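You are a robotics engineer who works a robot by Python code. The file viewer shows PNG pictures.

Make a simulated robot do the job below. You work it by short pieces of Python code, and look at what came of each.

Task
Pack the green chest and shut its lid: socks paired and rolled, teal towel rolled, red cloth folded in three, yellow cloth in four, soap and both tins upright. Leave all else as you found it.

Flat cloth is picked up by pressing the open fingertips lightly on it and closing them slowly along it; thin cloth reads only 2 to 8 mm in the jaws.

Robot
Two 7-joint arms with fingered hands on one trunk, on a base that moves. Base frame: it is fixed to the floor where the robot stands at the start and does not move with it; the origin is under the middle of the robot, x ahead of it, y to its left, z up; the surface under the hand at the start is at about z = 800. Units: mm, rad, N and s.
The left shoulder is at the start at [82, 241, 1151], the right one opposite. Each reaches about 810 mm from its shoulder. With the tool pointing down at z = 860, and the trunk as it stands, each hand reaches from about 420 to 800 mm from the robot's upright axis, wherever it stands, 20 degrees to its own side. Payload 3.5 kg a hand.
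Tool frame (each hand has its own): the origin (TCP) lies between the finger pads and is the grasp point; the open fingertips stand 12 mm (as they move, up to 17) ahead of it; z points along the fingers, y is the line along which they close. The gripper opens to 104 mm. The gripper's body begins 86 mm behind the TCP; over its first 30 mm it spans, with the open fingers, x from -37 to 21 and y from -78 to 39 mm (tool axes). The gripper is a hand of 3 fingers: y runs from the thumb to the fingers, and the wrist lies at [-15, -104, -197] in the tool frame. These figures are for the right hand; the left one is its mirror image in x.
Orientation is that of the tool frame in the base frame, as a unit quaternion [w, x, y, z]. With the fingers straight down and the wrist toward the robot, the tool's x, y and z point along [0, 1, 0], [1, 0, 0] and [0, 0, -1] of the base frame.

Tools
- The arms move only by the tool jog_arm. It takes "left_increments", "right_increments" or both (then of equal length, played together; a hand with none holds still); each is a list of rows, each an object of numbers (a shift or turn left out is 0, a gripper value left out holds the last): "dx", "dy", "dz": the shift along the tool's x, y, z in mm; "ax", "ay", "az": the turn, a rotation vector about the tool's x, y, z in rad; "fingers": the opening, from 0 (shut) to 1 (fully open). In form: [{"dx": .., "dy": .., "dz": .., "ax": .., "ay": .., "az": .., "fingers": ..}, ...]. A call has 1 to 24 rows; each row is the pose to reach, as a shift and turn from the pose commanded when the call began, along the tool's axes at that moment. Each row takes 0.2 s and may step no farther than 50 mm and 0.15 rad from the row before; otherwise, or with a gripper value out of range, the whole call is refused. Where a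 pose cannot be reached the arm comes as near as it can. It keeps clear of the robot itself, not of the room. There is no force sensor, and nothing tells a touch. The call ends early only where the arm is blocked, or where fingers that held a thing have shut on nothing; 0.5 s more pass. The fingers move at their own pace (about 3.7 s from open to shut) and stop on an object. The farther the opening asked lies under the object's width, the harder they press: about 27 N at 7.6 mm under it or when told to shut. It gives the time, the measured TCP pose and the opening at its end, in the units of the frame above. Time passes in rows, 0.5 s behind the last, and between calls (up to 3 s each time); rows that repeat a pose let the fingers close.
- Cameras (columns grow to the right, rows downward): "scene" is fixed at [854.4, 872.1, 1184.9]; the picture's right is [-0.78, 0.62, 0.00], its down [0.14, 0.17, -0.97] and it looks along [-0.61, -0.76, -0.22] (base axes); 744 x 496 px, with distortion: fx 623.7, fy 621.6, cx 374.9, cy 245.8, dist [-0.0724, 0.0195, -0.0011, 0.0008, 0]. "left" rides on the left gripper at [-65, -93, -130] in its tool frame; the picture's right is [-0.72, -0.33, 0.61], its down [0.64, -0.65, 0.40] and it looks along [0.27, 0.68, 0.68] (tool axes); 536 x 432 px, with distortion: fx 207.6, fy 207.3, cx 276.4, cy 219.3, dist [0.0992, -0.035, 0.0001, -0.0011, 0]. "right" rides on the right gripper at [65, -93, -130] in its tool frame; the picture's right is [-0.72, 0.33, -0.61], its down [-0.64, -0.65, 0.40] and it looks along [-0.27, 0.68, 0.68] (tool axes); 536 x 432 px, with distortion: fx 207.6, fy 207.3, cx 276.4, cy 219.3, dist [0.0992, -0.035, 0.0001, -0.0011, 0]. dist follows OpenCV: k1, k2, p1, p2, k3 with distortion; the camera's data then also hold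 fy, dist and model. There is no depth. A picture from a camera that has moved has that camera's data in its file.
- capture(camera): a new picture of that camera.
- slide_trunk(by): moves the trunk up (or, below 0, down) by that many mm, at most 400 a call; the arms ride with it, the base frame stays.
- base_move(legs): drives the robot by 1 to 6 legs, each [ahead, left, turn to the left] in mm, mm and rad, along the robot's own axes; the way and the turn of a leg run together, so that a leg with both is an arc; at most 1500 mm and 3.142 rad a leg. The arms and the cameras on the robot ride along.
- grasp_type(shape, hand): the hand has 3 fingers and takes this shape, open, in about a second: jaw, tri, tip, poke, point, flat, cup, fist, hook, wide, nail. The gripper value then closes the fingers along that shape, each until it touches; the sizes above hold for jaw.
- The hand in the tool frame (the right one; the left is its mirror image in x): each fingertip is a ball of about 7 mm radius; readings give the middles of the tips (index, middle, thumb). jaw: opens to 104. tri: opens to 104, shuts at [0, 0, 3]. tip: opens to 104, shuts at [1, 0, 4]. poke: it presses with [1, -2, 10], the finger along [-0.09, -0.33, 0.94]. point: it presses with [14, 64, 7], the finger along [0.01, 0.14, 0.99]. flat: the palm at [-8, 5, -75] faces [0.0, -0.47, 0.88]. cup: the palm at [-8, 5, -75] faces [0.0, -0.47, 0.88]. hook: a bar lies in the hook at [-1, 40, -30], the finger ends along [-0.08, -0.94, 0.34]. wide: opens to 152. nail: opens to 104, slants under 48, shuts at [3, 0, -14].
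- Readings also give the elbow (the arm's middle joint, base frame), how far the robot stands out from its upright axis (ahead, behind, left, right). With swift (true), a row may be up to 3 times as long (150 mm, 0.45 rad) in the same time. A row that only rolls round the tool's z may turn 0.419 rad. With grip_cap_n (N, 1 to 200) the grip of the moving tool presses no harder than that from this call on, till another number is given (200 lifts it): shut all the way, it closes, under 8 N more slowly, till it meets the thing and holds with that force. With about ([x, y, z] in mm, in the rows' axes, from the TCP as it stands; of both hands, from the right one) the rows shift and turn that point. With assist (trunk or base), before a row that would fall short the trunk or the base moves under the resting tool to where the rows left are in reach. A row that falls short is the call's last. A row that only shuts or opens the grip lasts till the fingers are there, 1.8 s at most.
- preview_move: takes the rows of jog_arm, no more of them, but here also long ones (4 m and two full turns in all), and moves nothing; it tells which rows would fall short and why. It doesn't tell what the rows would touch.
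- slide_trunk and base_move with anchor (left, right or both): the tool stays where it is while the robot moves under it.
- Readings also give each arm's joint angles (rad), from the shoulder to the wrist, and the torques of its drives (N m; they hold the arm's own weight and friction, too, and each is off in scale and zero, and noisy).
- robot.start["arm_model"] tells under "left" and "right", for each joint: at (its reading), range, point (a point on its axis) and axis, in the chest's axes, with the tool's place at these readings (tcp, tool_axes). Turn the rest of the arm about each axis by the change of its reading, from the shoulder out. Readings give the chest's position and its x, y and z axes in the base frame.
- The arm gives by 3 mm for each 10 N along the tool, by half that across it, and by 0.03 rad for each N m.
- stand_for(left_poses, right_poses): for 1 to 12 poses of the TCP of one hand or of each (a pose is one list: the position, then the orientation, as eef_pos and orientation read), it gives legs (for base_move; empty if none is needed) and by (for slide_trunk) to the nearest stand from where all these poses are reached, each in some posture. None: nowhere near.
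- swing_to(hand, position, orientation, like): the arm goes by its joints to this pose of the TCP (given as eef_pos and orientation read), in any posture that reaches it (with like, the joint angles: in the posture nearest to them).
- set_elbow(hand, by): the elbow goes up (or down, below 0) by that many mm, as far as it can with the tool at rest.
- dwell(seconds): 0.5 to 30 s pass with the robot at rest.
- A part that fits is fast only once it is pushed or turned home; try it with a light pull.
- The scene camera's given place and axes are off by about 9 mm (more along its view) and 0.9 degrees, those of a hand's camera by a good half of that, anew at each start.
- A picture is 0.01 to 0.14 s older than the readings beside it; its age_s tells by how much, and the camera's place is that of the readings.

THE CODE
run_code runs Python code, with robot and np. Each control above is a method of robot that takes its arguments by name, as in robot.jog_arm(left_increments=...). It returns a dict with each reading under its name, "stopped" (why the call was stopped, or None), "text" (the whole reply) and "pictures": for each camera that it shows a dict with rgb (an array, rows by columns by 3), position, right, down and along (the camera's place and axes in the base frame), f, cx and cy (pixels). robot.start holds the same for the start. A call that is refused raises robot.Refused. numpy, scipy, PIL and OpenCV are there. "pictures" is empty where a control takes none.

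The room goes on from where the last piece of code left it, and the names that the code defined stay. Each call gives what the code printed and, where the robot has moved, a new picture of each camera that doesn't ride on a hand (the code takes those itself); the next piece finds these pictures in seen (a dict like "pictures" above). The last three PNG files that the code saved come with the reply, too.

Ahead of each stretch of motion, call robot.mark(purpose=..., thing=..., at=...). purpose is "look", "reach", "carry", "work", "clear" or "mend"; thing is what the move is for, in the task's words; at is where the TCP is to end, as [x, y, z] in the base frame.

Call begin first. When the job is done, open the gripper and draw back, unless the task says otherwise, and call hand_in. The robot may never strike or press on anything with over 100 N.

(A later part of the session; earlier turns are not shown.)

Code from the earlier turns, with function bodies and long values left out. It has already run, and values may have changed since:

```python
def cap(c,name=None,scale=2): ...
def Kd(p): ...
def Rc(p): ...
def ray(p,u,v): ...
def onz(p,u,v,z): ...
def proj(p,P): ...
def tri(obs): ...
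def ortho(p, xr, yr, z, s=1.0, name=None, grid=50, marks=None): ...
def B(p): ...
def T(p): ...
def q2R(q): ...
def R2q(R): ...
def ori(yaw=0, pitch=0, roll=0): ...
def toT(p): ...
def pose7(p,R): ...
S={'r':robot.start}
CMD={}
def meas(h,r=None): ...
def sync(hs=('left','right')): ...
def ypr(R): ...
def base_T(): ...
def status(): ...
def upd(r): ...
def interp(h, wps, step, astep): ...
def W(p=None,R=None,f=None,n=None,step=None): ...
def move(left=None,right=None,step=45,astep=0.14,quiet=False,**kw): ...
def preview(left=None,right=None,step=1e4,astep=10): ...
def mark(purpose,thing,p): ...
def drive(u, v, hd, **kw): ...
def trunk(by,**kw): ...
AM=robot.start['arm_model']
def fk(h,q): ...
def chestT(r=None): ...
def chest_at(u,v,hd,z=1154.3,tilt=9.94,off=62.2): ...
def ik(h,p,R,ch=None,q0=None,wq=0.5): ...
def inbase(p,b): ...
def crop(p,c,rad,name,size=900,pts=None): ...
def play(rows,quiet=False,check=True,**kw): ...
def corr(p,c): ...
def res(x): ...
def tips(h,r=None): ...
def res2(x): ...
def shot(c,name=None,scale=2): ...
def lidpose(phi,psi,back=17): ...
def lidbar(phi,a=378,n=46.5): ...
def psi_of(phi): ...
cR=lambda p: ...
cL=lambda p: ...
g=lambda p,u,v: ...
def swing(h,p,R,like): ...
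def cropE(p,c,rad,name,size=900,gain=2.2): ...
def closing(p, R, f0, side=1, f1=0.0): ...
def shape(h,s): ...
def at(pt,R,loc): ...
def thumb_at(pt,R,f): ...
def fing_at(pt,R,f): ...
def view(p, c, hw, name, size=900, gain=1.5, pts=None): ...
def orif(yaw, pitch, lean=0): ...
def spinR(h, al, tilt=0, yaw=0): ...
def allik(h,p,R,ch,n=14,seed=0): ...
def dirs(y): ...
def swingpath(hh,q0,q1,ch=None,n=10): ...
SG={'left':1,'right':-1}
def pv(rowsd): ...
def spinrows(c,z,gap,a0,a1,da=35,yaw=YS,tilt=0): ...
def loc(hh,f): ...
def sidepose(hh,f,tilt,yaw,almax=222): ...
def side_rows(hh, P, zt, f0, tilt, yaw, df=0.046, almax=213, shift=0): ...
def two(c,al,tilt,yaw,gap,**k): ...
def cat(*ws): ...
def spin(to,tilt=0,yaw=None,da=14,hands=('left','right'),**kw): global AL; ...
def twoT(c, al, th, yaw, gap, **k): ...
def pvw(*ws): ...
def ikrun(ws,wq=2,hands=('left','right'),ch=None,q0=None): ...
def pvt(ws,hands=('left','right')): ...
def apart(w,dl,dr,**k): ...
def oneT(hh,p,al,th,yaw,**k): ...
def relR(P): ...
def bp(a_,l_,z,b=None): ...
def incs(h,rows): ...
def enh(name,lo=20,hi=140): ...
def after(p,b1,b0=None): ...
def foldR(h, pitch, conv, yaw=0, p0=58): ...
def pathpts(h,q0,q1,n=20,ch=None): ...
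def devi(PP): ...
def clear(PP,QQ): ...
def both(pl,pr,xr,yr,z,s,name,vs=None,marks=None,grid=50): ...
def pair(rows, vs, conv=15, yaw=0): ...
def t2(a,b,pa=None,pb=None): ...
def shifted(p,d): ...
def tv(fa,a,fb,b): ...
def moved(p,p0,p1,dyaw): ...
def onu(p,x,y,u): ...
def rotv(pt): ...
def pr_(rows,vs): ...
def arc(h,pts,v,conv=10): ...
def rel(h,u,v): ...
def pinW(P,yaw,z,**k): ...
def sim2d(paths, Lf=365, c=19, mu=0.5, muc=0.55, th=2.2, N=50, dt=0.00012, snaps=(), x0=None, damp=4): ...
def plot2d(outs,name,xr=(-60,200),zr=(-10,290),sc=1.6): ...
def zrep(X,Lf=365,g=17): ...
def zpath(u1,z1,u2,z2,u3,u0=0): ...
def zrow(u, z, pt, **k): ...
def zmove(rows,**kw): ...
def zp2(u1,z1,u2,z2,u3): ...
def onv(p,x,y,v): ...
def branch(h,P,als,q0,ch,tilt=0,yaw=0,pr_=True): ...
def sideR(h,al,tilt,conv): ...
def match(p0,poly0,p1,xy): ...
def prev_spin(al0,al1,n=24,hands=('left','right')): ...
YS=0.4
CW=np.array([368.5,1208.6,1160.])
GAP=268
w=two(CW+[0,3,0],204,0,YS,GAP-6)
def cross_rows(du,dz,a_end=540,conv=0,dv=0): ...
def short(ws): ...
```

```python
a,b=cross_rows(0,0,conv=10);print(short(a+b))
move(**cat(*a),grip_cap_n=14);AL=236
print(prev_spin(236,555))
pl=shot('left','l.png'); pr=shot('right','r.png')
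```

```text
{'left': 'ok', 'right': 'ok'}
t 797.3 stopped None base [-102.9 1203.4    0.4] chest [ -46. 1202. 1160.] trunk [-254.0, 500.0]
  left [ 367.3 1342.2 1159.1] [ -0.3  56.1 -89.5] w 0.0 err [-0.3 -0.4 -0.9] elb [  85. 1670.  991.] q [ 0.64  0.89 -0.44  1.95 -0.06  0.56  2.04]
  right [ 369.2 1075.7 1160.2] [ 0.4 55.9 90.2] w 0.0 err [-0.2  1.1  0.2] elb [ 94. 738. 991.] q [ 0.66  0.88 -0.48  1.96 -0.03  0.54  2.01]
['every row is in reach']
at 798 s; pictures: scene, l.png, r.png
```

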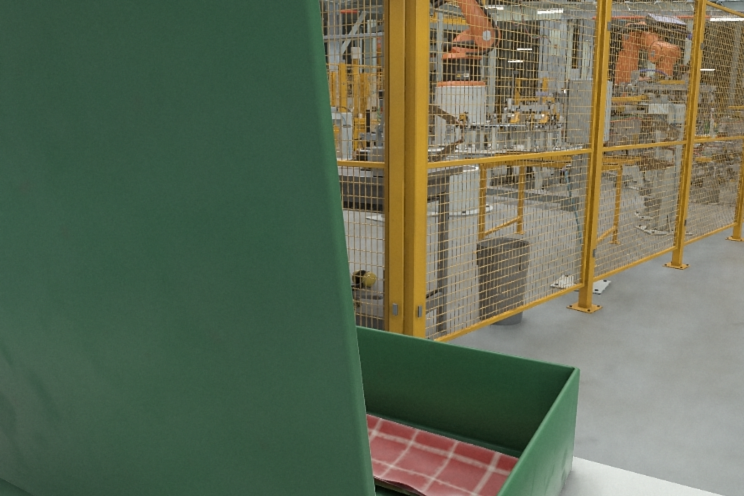

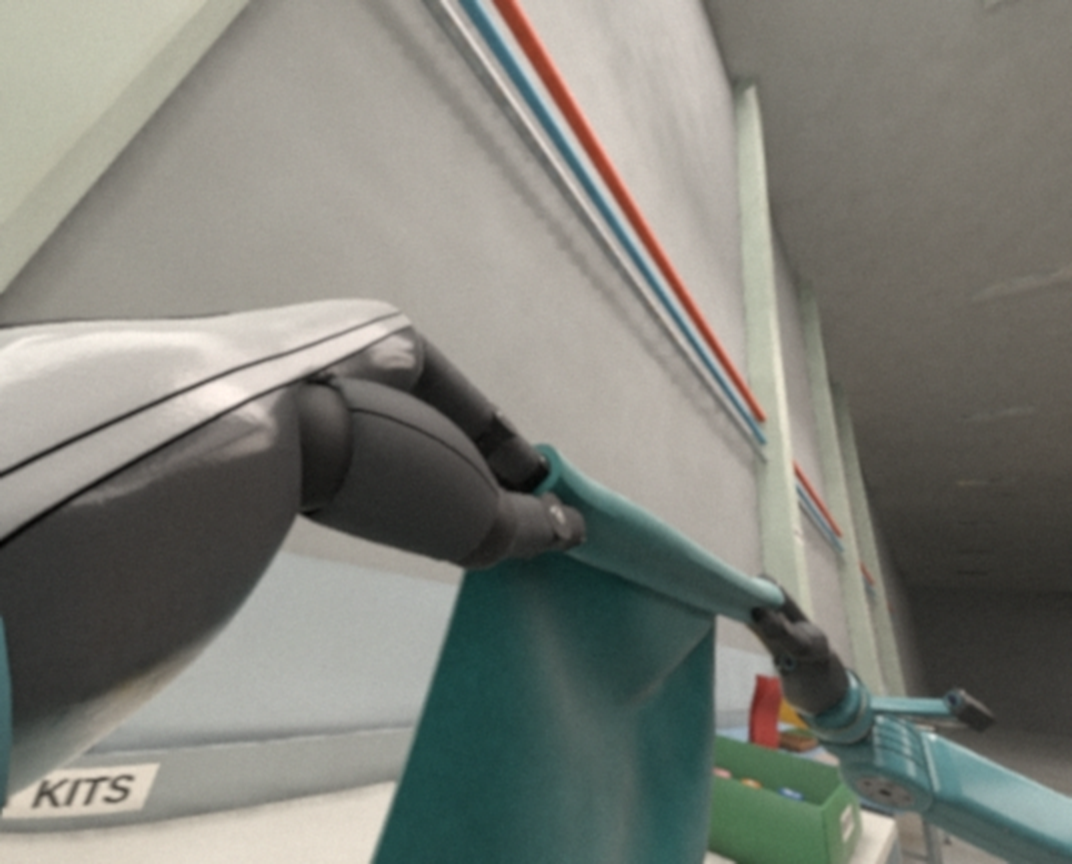

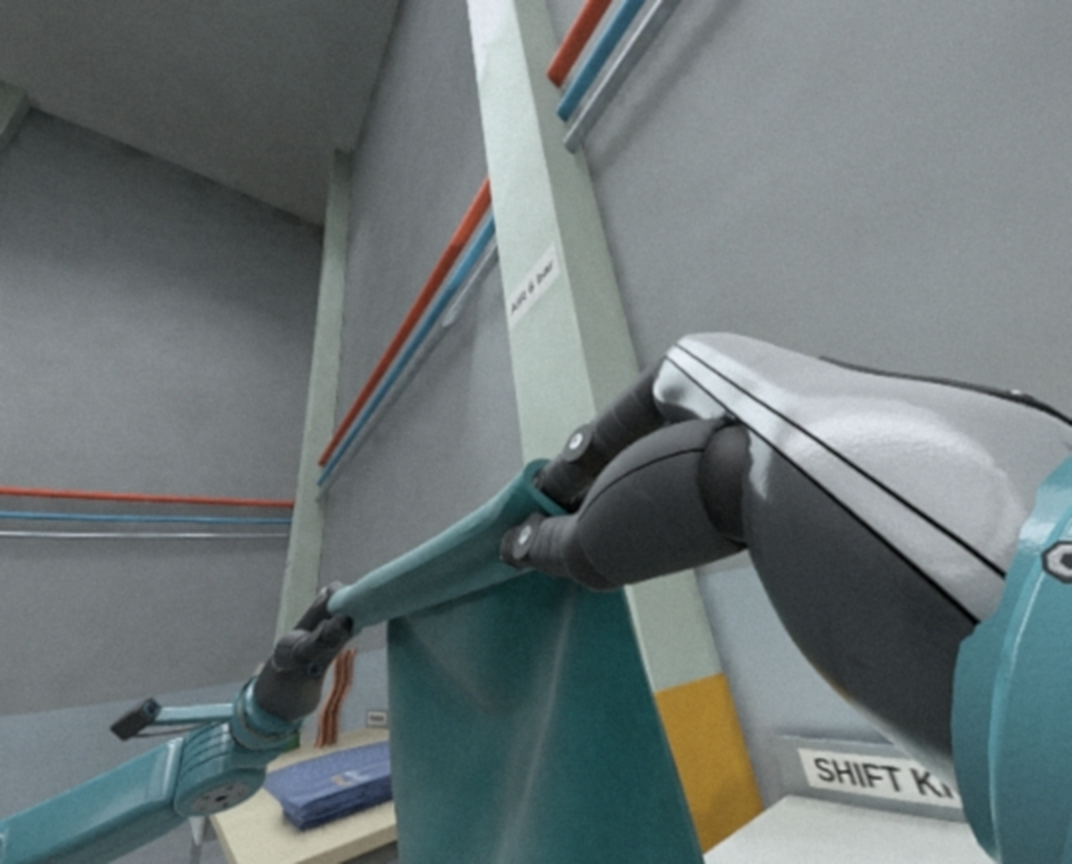

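```python
spin(400,da=12,grip_cap_n=14)
pl=shot('left','l.png'); pr=shot('right','r.png')
```

```text
t 800.8 stopped None base [-102.9 1203.4    0.4] chest [ -45. 1202. 1161.] trunk [-254.0, 500.0]
  left [ 367.9 1341.8 1159.6] [179.9 -40.2  89.8] w 0.0 err [ 0.3 -0.8 -0.4] elb [ 212. 1614. 1090.] q [ 1.38  0.65 -0.62  1.39 -0.78  1.87 -0.04]
  right [ 369.9 1075.2 1160.3] [-179.2  -40.1  -90. ] w 0.0 err [0.4 0.6 0.3] elb [ 221.  798. 1088.] q [ 1.37  0.63 -0.61  1.4  -0.8   1.86 -0.03]
left ang err 0.5
right ang err 0.4
at 801 s; pictures: scene, l.png, r.png
```

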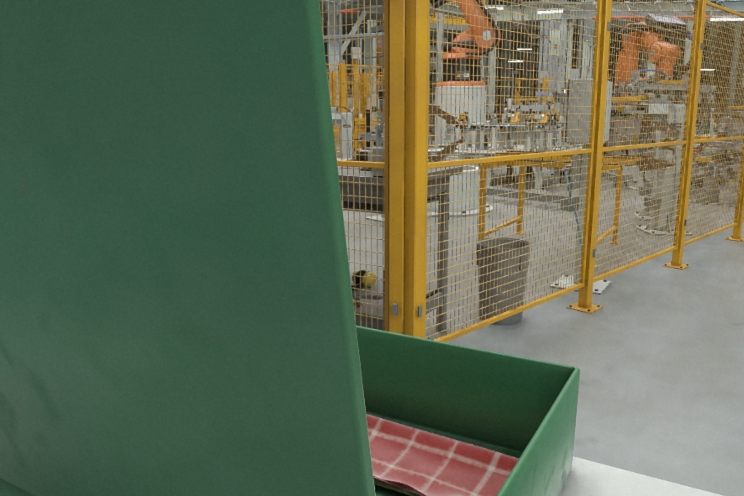

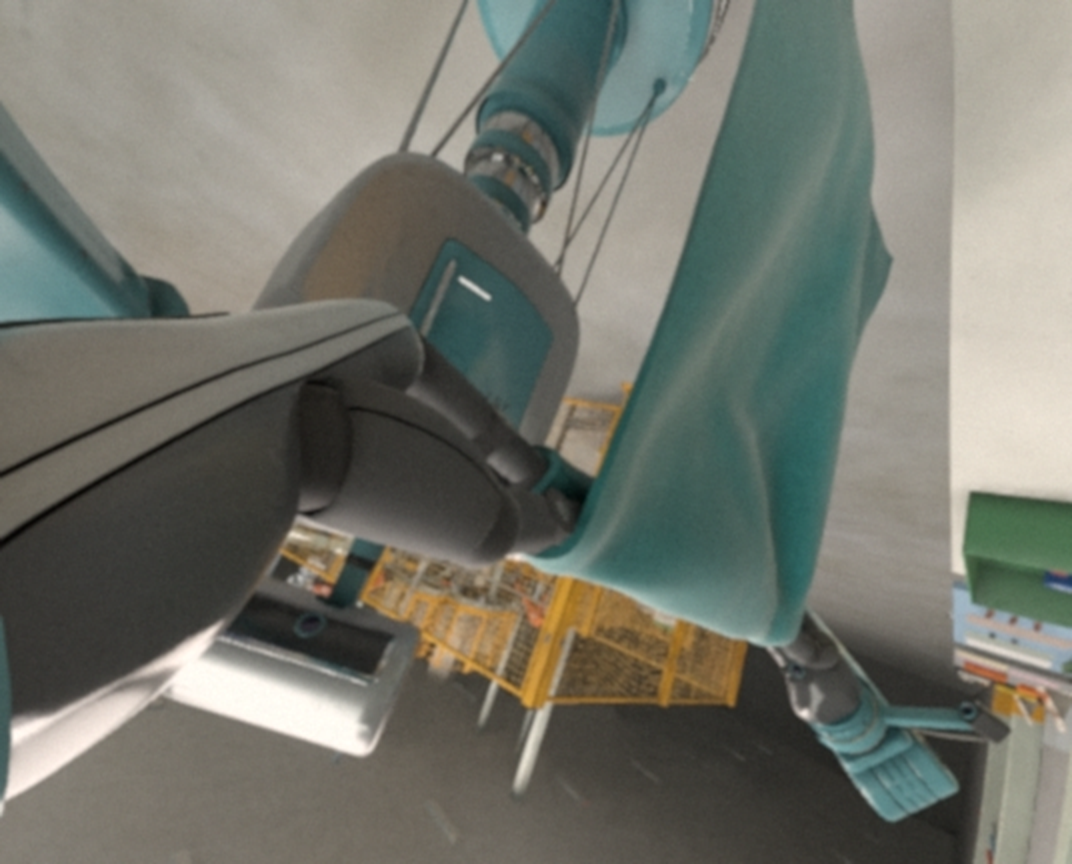

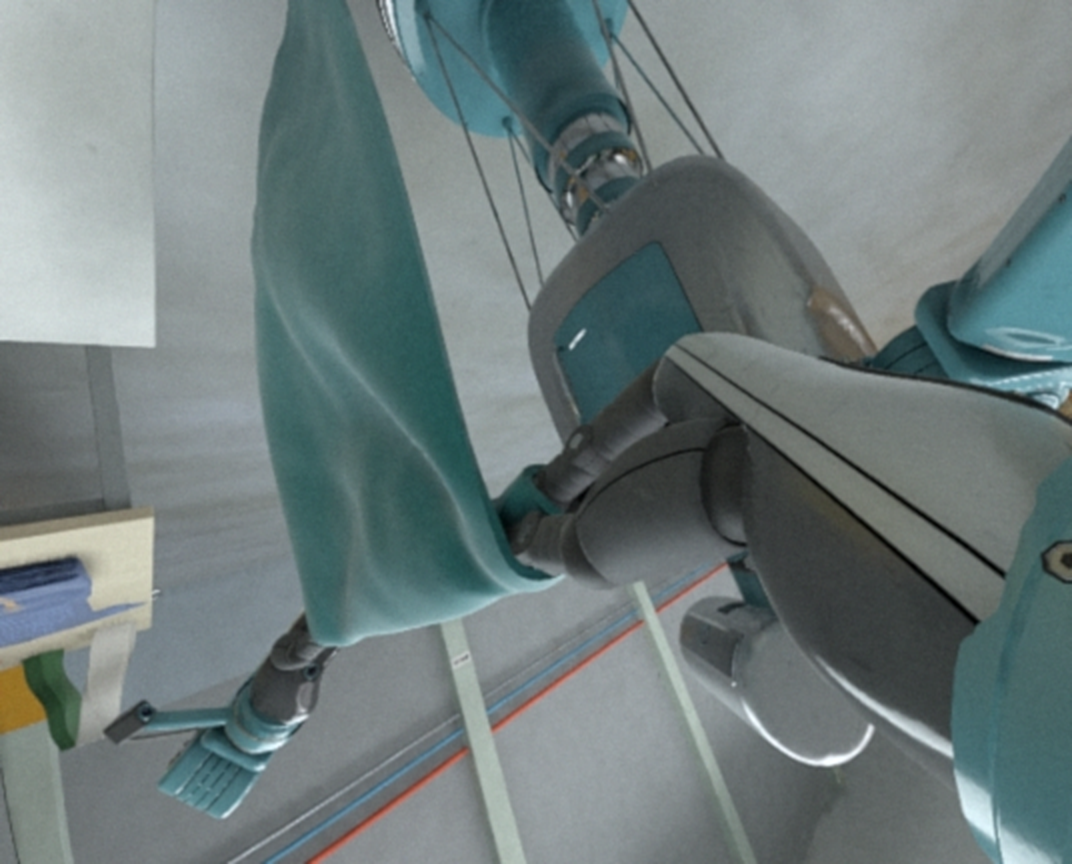

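```python
spin(545,da=12,grip_cap_n=14)
pl=shot('left','l.png'); pr=shot('right','r.png')
```

```text
t 805.5 stopped None base [-102.9 1203.4    0.4] chest [ -46. 1202. 1161.] trunk [-254.0, 500.0]
  left [ 367.8 1342.6 1159.5] [  0.5   5.3 -89.8] w 0.0 err [ 0.3 -0.  -0.5] elb [  74. 1650.  961.] q [ 0.52  0.76 -0.06  2.23 -1.64  0.71 -1.95]
  right [ 370.4 1075.3 1159.6] [ 0.4  5.  89.8] w 0.0 err [ 1.   0.7 -0.4] elb [ 85. 759. 961.] q [ 0.55  0.75 -0.09  2.24 -1.67  0.71 -1.92]
left ang err 0.4
right ang err 0.2
at 806 s; pictures: scene, l.png, r.png
```

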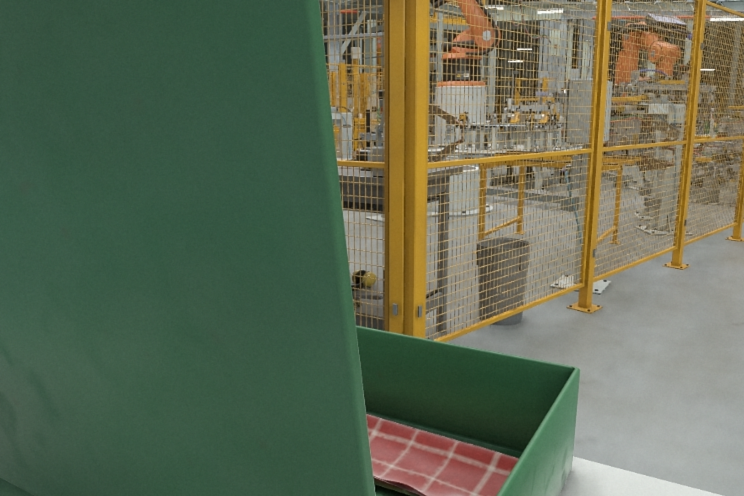

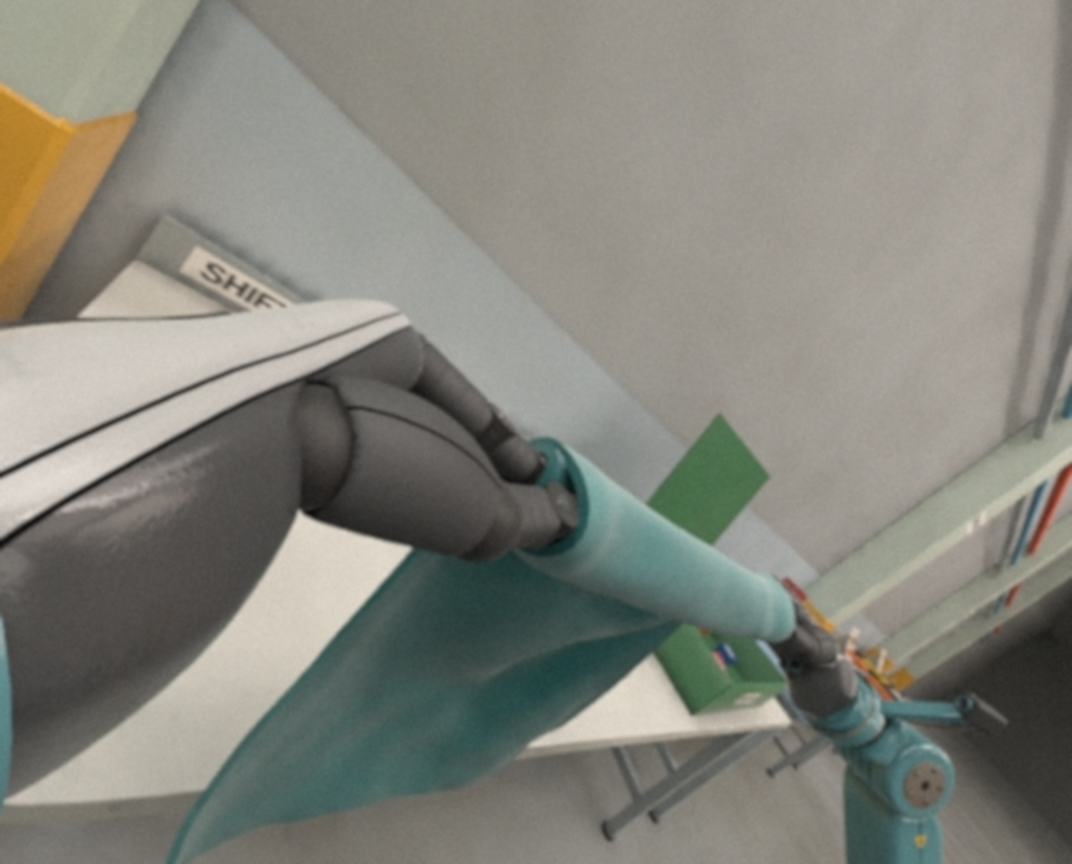

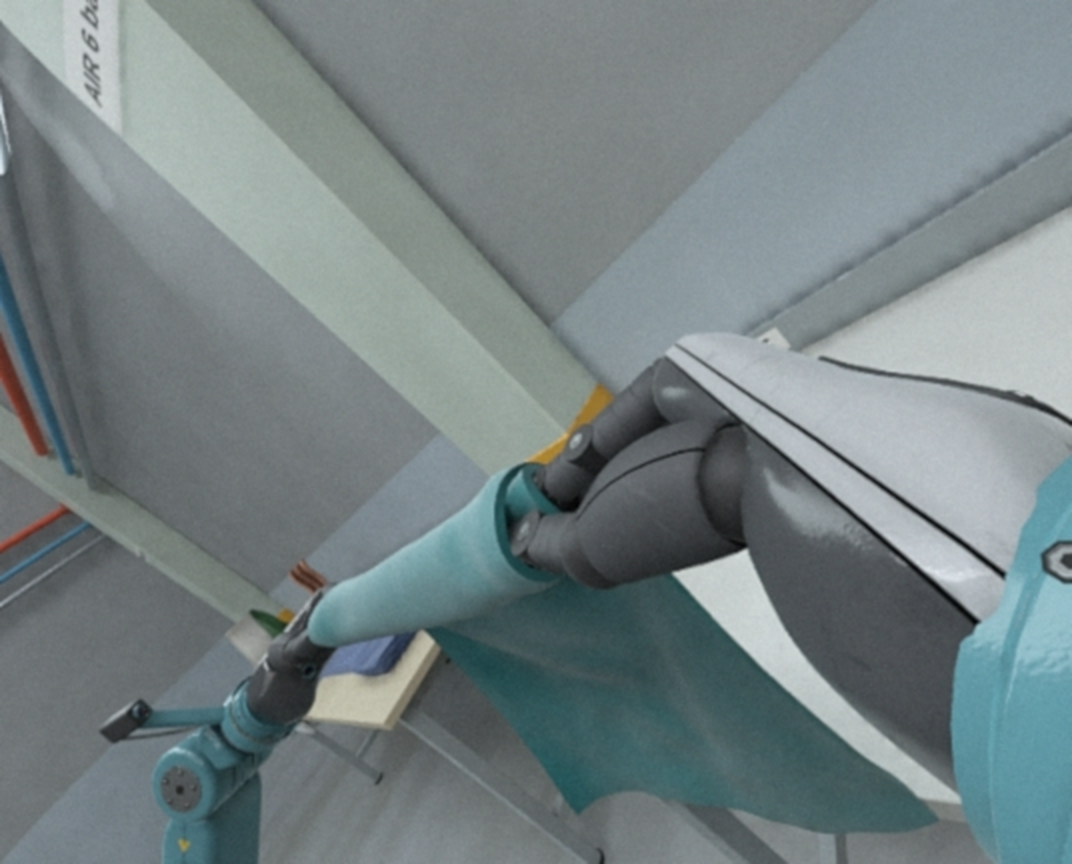

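```python
print([onv(pr,938/2,822/2,v) for v in (1055,1062,1070)],[onv(pr,580/2,812/2,v) for v in (1340,1355)],[onv(pl,167/2,862/2,v) for v in (1350,1356)])
chA=chest_at(170,1204,0,1160,9.7,57)
qn={h:np.array(S['r'][h+'_joint angles']) for h in SG}
def flatW(h,u,v,zp,yaw=0,pitch=28,**k):
    R=ori(-SG[h]*yaw,pitch,0);return W(np.array([u,v,zp])-R@[8*SG[h],5,-75],R,**k)
ws=[two([560,1204,900],545,0,0,268),two([700,1204,860],543,6,0,268),two([810,1204,826],540,15,0,268)]
ikrun(ws,hands=('left',),ch=chA)
w2=[{'left':W([810,1380,850],spinR('left',540,20,0))},{'left':W([820,1370,930],spinR('left',540,45,10))},{'left':W([850,1320,930],ori(-20,15,-25))},{'left':flatW('left',810,1280,860,15)},{'left':flatW('left',810,1280,835,10)},{'left':flatW('left',700,1280,835,10)},{'left':flatW('left',600,1280,835,10)}]
ikrun(ws+w2,hands=('left',),ch=chA)
print('normal');ikrun(w2[3:],hands=('left',),ch=chA,q0={'left':[1.2,.5,-1.6,1.4,0,-.8,1.5]})
```

```text
[array([ 390., 1055.,  891.]), array([ 397., 1062.,  872.]), array([ 405., 1070.,  849.])] [array([ 355., 1340.,  873.]), array([ 358., 1355.,  860.])] [array([ 371., 1350.,  892.]), array([ 365., 1356.,  909.])]
left [-0.09 -0.05  0.36  2.03 -1.57  1.28 -2.98] 8.9 elb [ 196. 1439.  858.] wr [ 458. 1536.  886.] cam [ 462. 1468.  957.]
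left [ 0.3   0.23  0.04  1.57 -1.57  0.98 -2.98] 14.9 elb [ 312. 1514.  869.] wr [ 591. 1532.  878.] cam [ 604. 1461.  933.]
left [ 0.68  0.33 -0.28  1.12 -1.57  0.8  -2.98] 25.9 elb [ 412. 1534.  919.] wr [ 690. 1519.  890.] cam [ 717. 1447.  922.]
left [-0.09 -0.05  0.36  2.03 -1.57  1.28 -2.98] 8.9 elb [ 196. 1439.  858.] wr [ 458. 1536.  886.] cam [ 462. 1468.  957.]
left [ 0.3   0.23  0.04  1.57 -1.57  0.98 -2.98] 14.9 elb [ 312. 1514.  869.] wr [ 591. 1532.  878.] cam [ 604. 1461.  933.]
left [ 0.68  0.33 -0.28  1.12 -1.57  0.8  -2.98] 25.9 elb [ 412. 1534.  919.] wr [ 690. 1519.  890.] cam [ 717. 1447.  922.]
left [ 0.71  0.41 -0.26  1.14 -1.57  0.88 -2.98] 17.1 elb [ 415. 1559.  932.] wr [ 695. 1560.  920.] cam [ 717. 1480.  956.]
left [ 0.84  0.44 -0.34  1.53 -2.28  1.09 -2.38] 0.1 elb [ 439. 1565.  956.] wr [ 691. 1500. 1059.] cam [ 720. 1399. 1068.]
left [ 1.23  0.53 -0.94  1.23 -1.81  0.77 -2.98] 0.4 elb [ 493. 1576. 1039.] wr [ 746. 1461. 1070.] cam [ 729. 1360. 1046.]
left [ 0.72  0.14 -0.53  1.26 -2.84  0.57 -2.98] 27.4 elb [ 425. 1472.  913.] wr [ 681. 1359.  918.] cam [ 683. 1239.  863.]
left [ 0.71  0.11 -0.51  1.16 -2.84  0.49 -2.98] 40.3 elb [ 424. 1464.  911.] wr [ 683. 1362.  892.] cam [ 687. 1228.  838.]
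left [ 0.36  0.22 -0.44  1.67 -2.84  0.63 -2.98] 56.3 elb [ 328. 1499.  870.] wr [ 582. 1383.  892.] cam [ 577. 1228.  838.]
left [ 0.05  0.29 -0.38  2.   -2.84  0.65 -2.98] 69.0 elb [ 237. 1520.  863.] wr [ 489. 1400.  891.] cam [ 477. 1228.  838.]
normal
left [ 1.22  0.39 -1.57  1.31 -0.11 -0.69  1.53] 0.0 elb [ 498. 1532. 1012.] wr [ 663. 1327.  917.] cam [ 683. 1239.  863.]
left [ 1.16  0.33 -1.55  1.22 -0.19 -0.75  1.6 ] 0.0 elb [ 494. 1514.  995.] wr [ 660. 1314.  892.] cam [ 687. 1228.  838.]
left [ 1.03  0.5  -1.59  1.72 -0.31 -1.07  1.62] 0.0 elb [ 458. 1564.  976.] wr [ 550. 1314.  892.] cam [ 577. 1228.  838.]
left [ 0.9   0.58 -1.66  2.02 -0.47 -1.32  1.62] 0.0 elb [ 424. 1585.  955.] wr [ 450. 1314.  892.] cam [ 477. 1228.  838.]
at 806 s; pictures: none, as the robot has not moved
```

```python
def sols(h,w,ch,n=40,seed=0):
    rs=np.random.RandomState(seed);rg=np.array(AM[h]['range']);out=[]
    for i in range(n):
        q,e,pts=ik(h,w['p'],w['R'],ch,rs.uniform(rg[:,0],rg[:,1])*np.array([.6,.6,.8,1,1,1,1]),wq=.3)
        if e<.5: out.append((q,pts))
    return out
for al,tl in ((540,15),(520,20),(500,25)):
    w=two([790,1204,826],al,tl,0,268)['left'];print(al,tl)
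    for q,pts in sorted([s for s in sols('left',w,chA) if s[0][6]<0],key=lambda s:s[1][3][2])[::2]: print('  ',q.round(2),pts[3].round())
```

```text
540 15
   [ 0.67  0.08  0.21  1.01  1.34 -1.12 -0.12] [ 415. 1474.  907.]
   [ 0.69  0.01  0.34  1.01  1.21 -1.2  -0.15] [ 420. 1457.  908.]
   [ 0.66  0.19 -0.01  1.01  1.54 -1.   -0.1 ] [ 411. 1502.  909.]
   [ 0.72 -0.06  0.48  1.01  1.09 -1.27 -0.18] [ 426. 1441.  912.]
   [ 0.76 -0.12  0.62  1.01  0.97 -1.33 -0.22] [ 433. 1426.  918.]
   [ 0.7   0.38 -0.38  1.01  1.92 -0.8  -0.14] [ 413. 1545.  924.]
   [ 0.79  0.51 -0.73  1.01  2.32 -0.65 -0.28] [ 423. 1576.  948.]
   [ 0.94  0.61 -1.12  1.01  2.84 -0.56 -0.54] [ 439. 1596.  978.]
   [ 1.14  0.65 -1.56  1.01 -2.84 -0.56 -0.88] [ 460. 1604. 1012.]
   [ 1.33 -0.28  1.97  1.01 -0.18 -1.59 -0.81] [ 515. 1386. 1029.]
520 20
   [ 0.66  0.03  0.2   1.23 -2.22  1.22 -2.71] [ 413. 1461.  903.]
   [ 0.64  0.21 -0.06  1.23 -2.01  1.05 -2.6 ] [ 407. 1506.  907.]
   [ 0.76  0.52 -0.61  1.23 -1.59  0.71 -2.5 ] [ 416. 1581.  946.]
   [ 0.96 -0.38  1.07  1.23  0.23 -1.52 -0.05] [ 463. 1356.  964.]
   [ 0.96  0.67 -1.06  1.23 -1.21  0.47 -2.57] [ 435. 1613.  989.]
   [ 1.71  0.53 -2.52  1.23 -1.88 -0.5  -1.03] [ 515. 1582. 1124.]
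500 25
   [ 0.71  0.08  0.06  1.3  -2.45  1.35 -2.22] [ 425. 1470.  913.]
   [ 0.71  0.21 -0.13  1.3  -2.29  1.25 -2.11] [ 424. 1505.  918.]
   [ 0.93  0.59 -0.83  1.3  -1.83  0.84 -1.86] [ 441. 1596.  980.]
   [ 1.1   0.68 -1.17  1.3  -1.64  0.67 -1.82] [ 455. 1615. 1016.]
   [ 1.48  0.7  -1.83  1.3  -1.13  0.35 -1.94] [ 485. 1619. 1086.]
   [ 1.84  0.49 -2.55  1.3  -2.45 -0.24 -0.17] [ 521. 1573. 1159.]
at 806 s; pictures: none, as the robot has not moved
```

```python
def lowpt(h,w):
    s=-SG[h];P=[[x*s,y,z] for x in(-37,21) for y in(-78,39) for z in(-86,-116)]+[[x*s,y,-45] for x in(-24,20) for y in(-30,32)]+[[x*s,y,4] for x in(-18,13) for y in(-15,14)]
    return (np.array(P)@w['R'].T+w['p'])[:,2].min().round()
for al,tl in ((520,20),(525,20),(520,25),(530,22)): print(al,tl,lowpt('left',two([790,1204,826],al,tl,0,268)['left']))
ws=[two([385,1208,1040],535,0,YS,268),two([400,1208,930],525,3,YS,268)]
ikrun(ws,hands=('left',));print(pvt(ws))
mark('carry','teal towel',[790,1208,826])
move(**cat(*ws),grip_cap_n=14)
drive(165,1204,0)
pl=shot('left','l.png'); pr=shot('right','r.png')
```

```text
520 20 804.0
525 20 805.0
520 25 805.0
530 22 806.0
left [ 0.32  0.68 -0.11  2.09 -1.55  0.7  -2.2 ] 0.0 elb [  35. 1629.  927.] wr [ 277. 1538. 1034.] cam [ 296. 1471. 1113.]
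left [ 0.28  0.61 -0.2   1.87 -1.53  0.73 -2.35] 0.0 elb [  26. 1612.  911.] wr [ 293. 1537.  953.] cam [ 325. 1467. 1024.]
every row is in reach
t 808.6 stopped None base [-102.9 1203.4    0.4] chest [ -46. 1202. 1160.] trunk [-254.0, 500.0]
  left [ 398.7 1341.   929.3] [  1.2 -14.9 -86.9] w 0.0 err [-0.3 -1.  -0.7] elb [  27. 1615.  914.] q [ 0.28  0.63 -0.22  1.87 -1.52  0.71 -2.35]
  right [ 400.2 1074.7  929.7] [ -0.1 -15.   86.9] w 0.0 err [-0.7  0.7 -0.3] elb [ 34. 792. 912.] q [ 0.29  0.62 -0.23  1.87 -1.54  0.71 -2.34]
t 810.4 stopped None base [ 163.  1199.9   -0.3] chest [ 225. 1201. 1160.] trunk [-254.0, 500.0]
  left [ 670.4 1335.5  928.7] [  0.6 -15.  -86.9] w 0.0 err [0. 0. 0.] elb [ 300. 1615.  914.] q [ 0.28  0.63 -0.22  1.87 -1.52  0.71 -2.35]
  right [ 669.6 1069.   928.7] [ -0.6 -15.2  86.9] w 0.0 err [0. 0. 0.] elb [300. 791. 912.] q [ 0.29  0.62 -0.23  1.87 -1.54  0.71 -2.34]
at 811 s; pictures: scene, l.png, r.png
```

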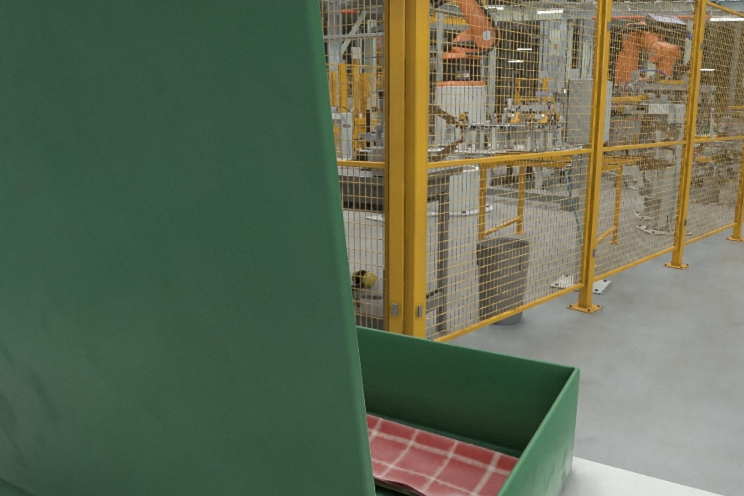

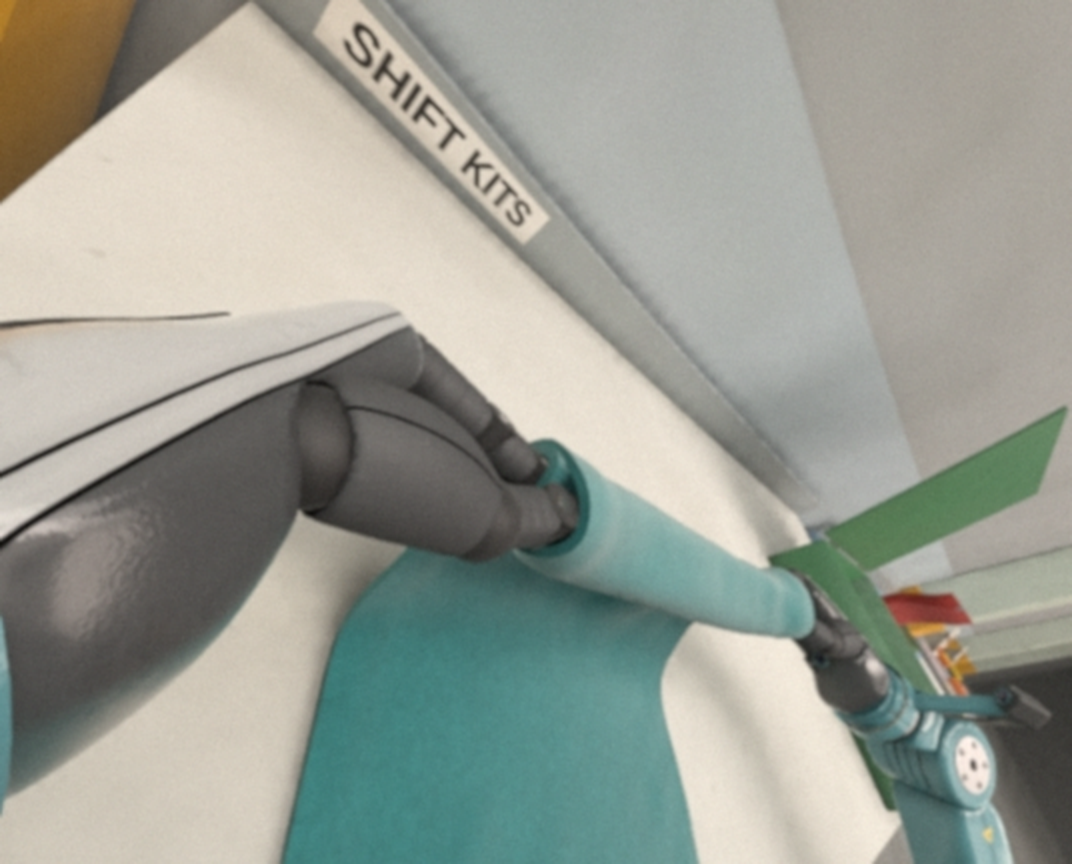

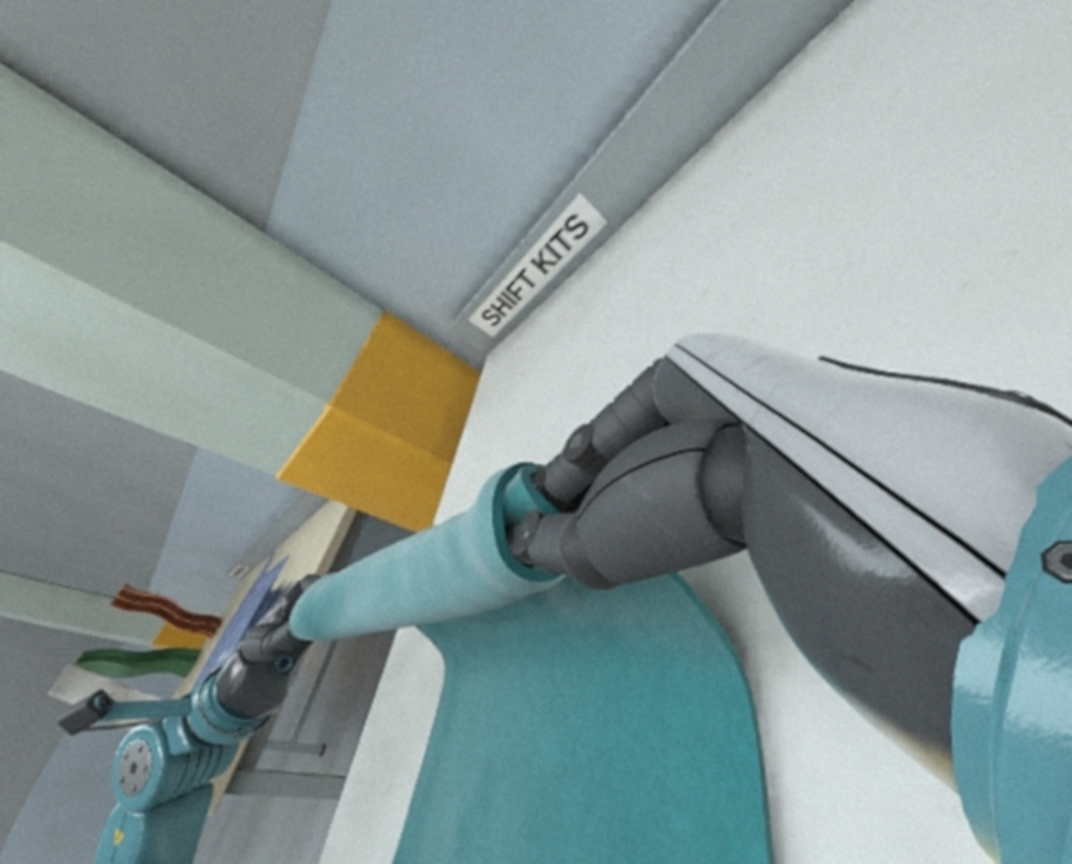

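```python
YS=0;VC=1202
ws=[two([745,VC,872],523,12,0,268),two([785,VC,836],522,19,0,267),two([800,VC,826],522,20,0,267)]
ikrun(ws,hands=('left',));print(pvt(ws))
move(**cat(*ws),grip_cap_n=14)
pl=shot('left','l.png'); pr=shot('right','r.png')
```

```text
left [ 0.54  0.53 -0.35  1.5  -1.61  0.78 -2.46] 0.0 elb [ 367. 1585.  918.] wr [ 641. 1525.  929.] cam [ 675. 1445.  986.]
left [ 0.69  0.46 -0.43  1.26 -1.69  0.8  -2.54] 0.0 elb [ 405. 1563.  929.] wr [ 681. 1516.  917.] cam [ 717. 1429.  964.]
left [ 0.74  0.42 -0.43  1.15 -1.68  0.81 -2.61] 0.0 elb [ 420. 1552.  934.] wr [ 696. 1515.  910.] cam [ 732. 1427.  956.]
every row is in reach
t 812.6 stopped None base [ 163.  1199.9   -0.3] chest [ 223. 1202. 1160.] trunk [-254.0, 500.0]
  left [ 797.8 1334.4  827.9] [  5.9 -16.7 -69.4] w 0.0 err [-2.2 -1.1  1.9] elb [ 419. 1554.  936.] q [ 0.75  0.42 -0.45  1.14 -1.65  0.8  -2.62]
  right [ 798.1 1070.   828.2] [ -6.3 -16.6  69.4] w 0.0 err [-1.9  1.5  2.2] elb [418. 851. 936.] q [ 0.75  0.41 -0.46  1.14 -1.66  0.8  -2.62]
at 813 s; pictures: scene, l.png, r.png
```

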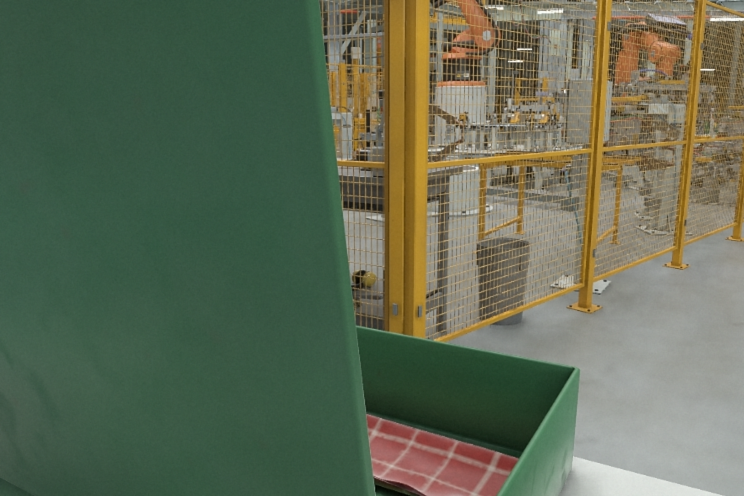

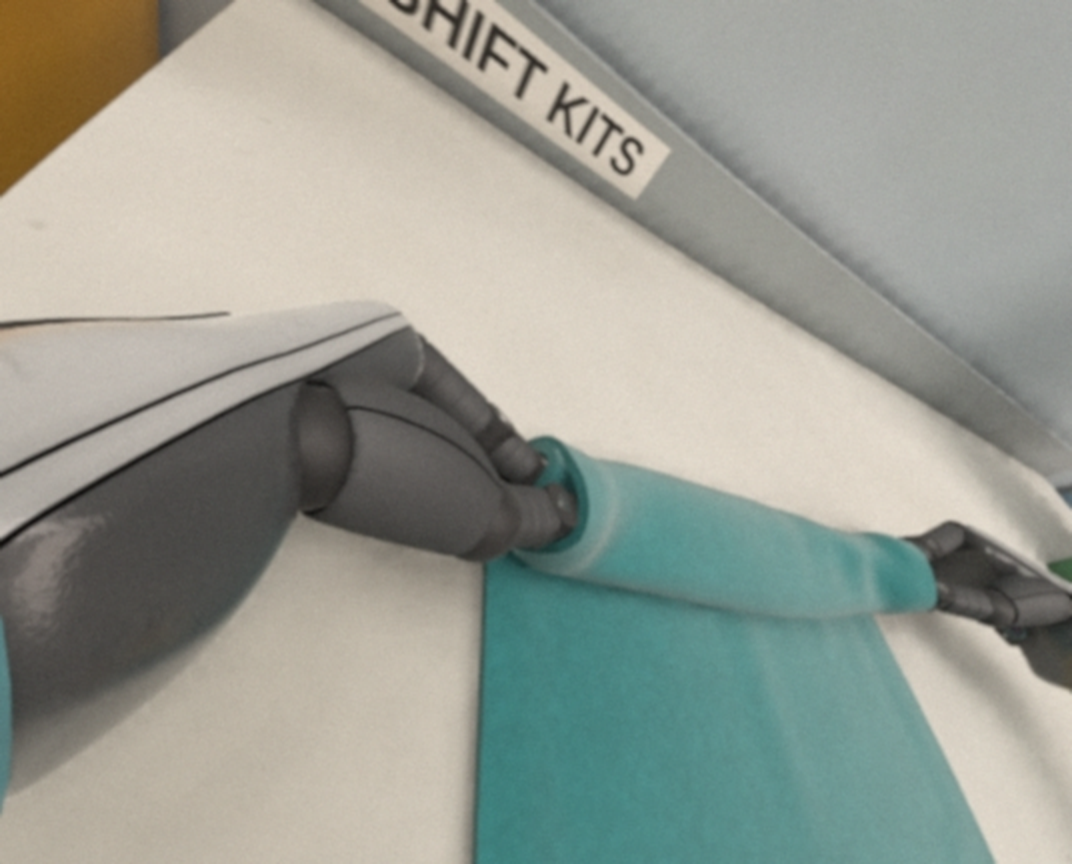

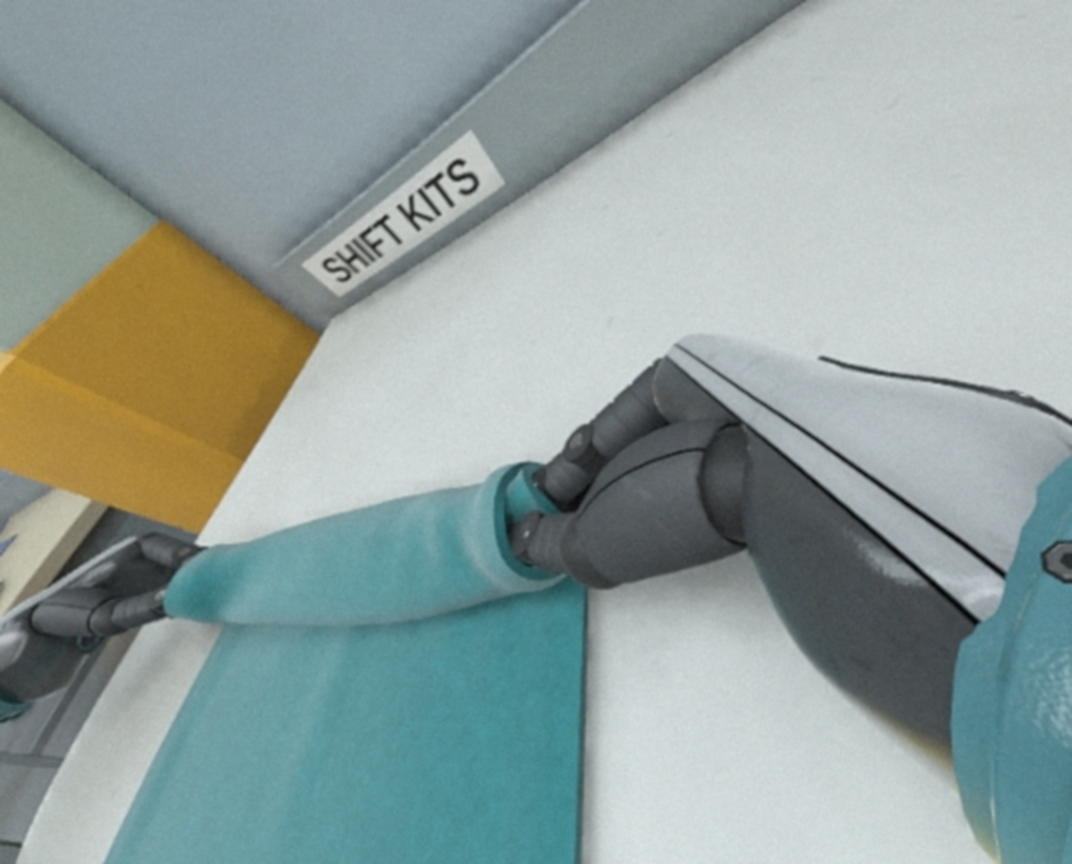

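```python
mark('clear','teal towel',[800,1400,950])
p,R=CMD['left'];p=p+[-1.5,0,2]
move(left=[W(p,R,f=.08,n=3),W(p-R[:,2]*14,R,n=2),W(p-R[:,2]*45,R,n=2),W([790,1400,950],spinR('left',515,35,0),f=.15,n=4)])
pl=shot('left','l.png'); pr=shot('right','r.png')
q0=S['r']['left_joint angles']
for zp,yaw in ((960,12),(1000,12),(1000,25)):
    w=flatW('left',800,1300,zp,yaw);q,e,pts=ik('left',w['p'],w['R'],None,[1.3,.5,-1.5,1.5,0,-.8,1.5]);PP=pathpts('left',q0,q)
    print(w['p'].round(),q.round(2),round(e,1),'dev',devi(PP).round(),'minz',PP[:,:,2].min(0).round(),'minv',PP[:,:,1].min(0).round())
```

```text
t 816.0 stopped None base [ 163.  1199.9   -0.3] chest [ 223. 1202. 1160.] trunk [-254.0, 500.0]
  left [ 788.  1400.9  950.8] [ 15.  -20.4 -52.3] w 14.4 err [-2.   0.9  0.8] elb [ 432. 1626. 1006.] q [ 0.96  0.7  -0.53  1.52 -1.91  1.14 -2.03]
  right [ 798.3 1069.   827.3] [ -6.5 -17.   69. ] w 0.0 err [-1.7  0.5  1.3] elb [418. 849. 936.] q [ 0.75  0.42 -0.46  1.14 -1.67  0.8  -2.6 ]
[ 828. 1286.  891.] [ 1.38  0.54 -1.54  1.62  0.14 -0.9   1.38] 0.0 dev 199.0 minz [ 891.  955.  920.  863.  980. 1017. 1039. 1006.] minv [1270. 1252. 1211. 1297. 1271. 1339. 1455. 1571.]
[ 828. 1286.  931.] [ 1.46  0.56 -1.52  1.67  0.25 -0.95  1.33] 0.0 dev 205.0 minz [ 931.  991.  930.  903. 1008. 1057. 1047. 1006.] minv [1272. 1252. 1214. 1297. 1273. 1339. 1458. 1577.]
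[ 825. 1280.  931.] [ 1.55  0.62 -1.64  1.65  0.36 -0.64  1.24] 0.0 dev 187.0 minz [ 931.  987.  930.  903. 1008. 1057. 1047. 1006.] minv [1257. 1281. 1198. 1293. 1273. 1371. 1483. 1594.]
at 816 s; pictures: scene, l.png, r.png
```

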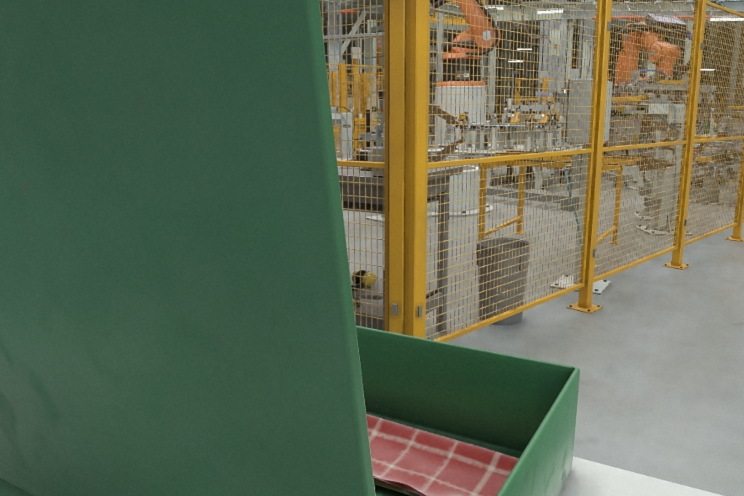

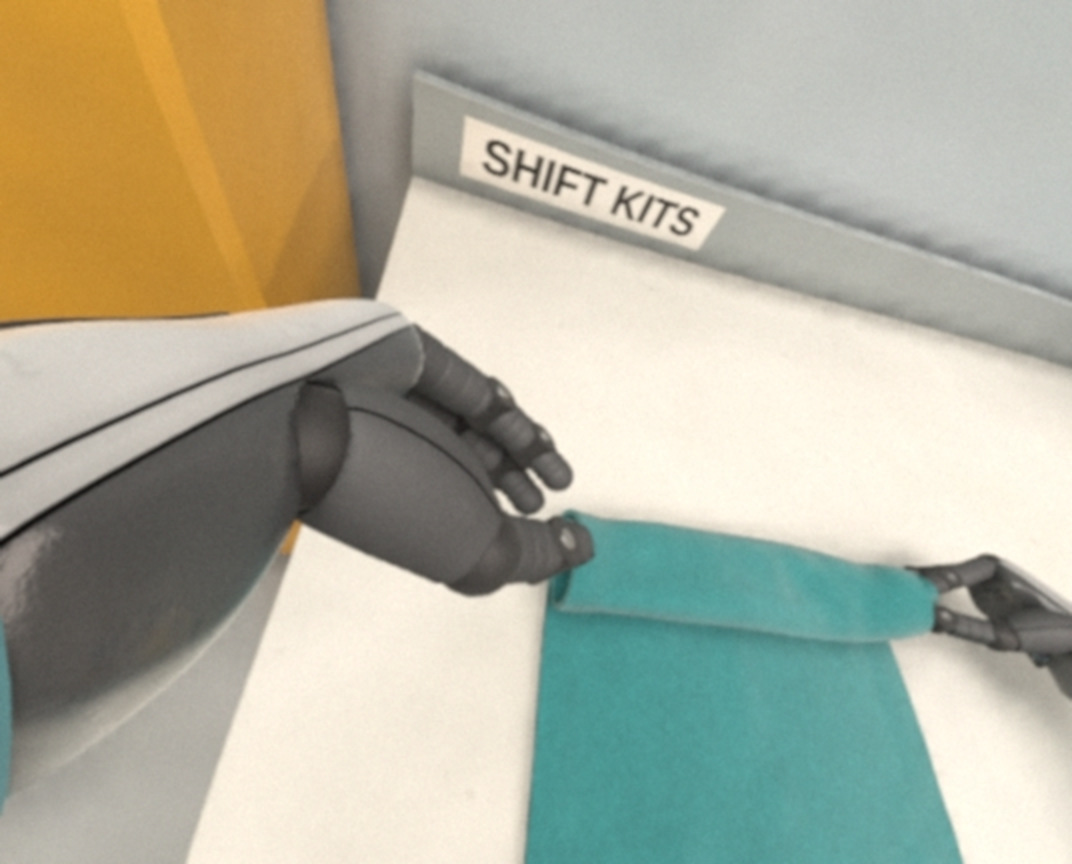

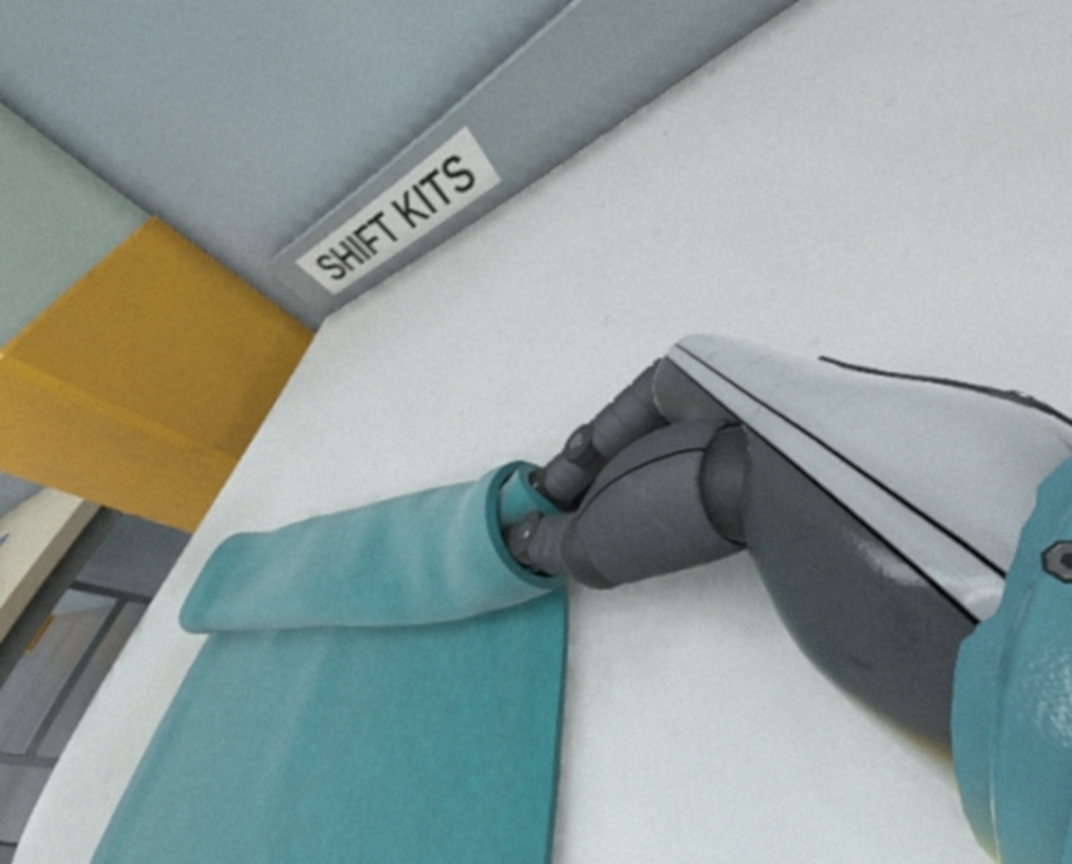

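```python
both(pl,pr,(640,900),(1000,1420),822,1.9,'a.png')
fa=view(pl,[800,1345,815],70,'b.png',gain=1.2);fb=view(pr,[800,1345,815],70,'c.png',gain=1.2)
```

```text
at 816 s; pictures: a.png, b.png, c.png
```

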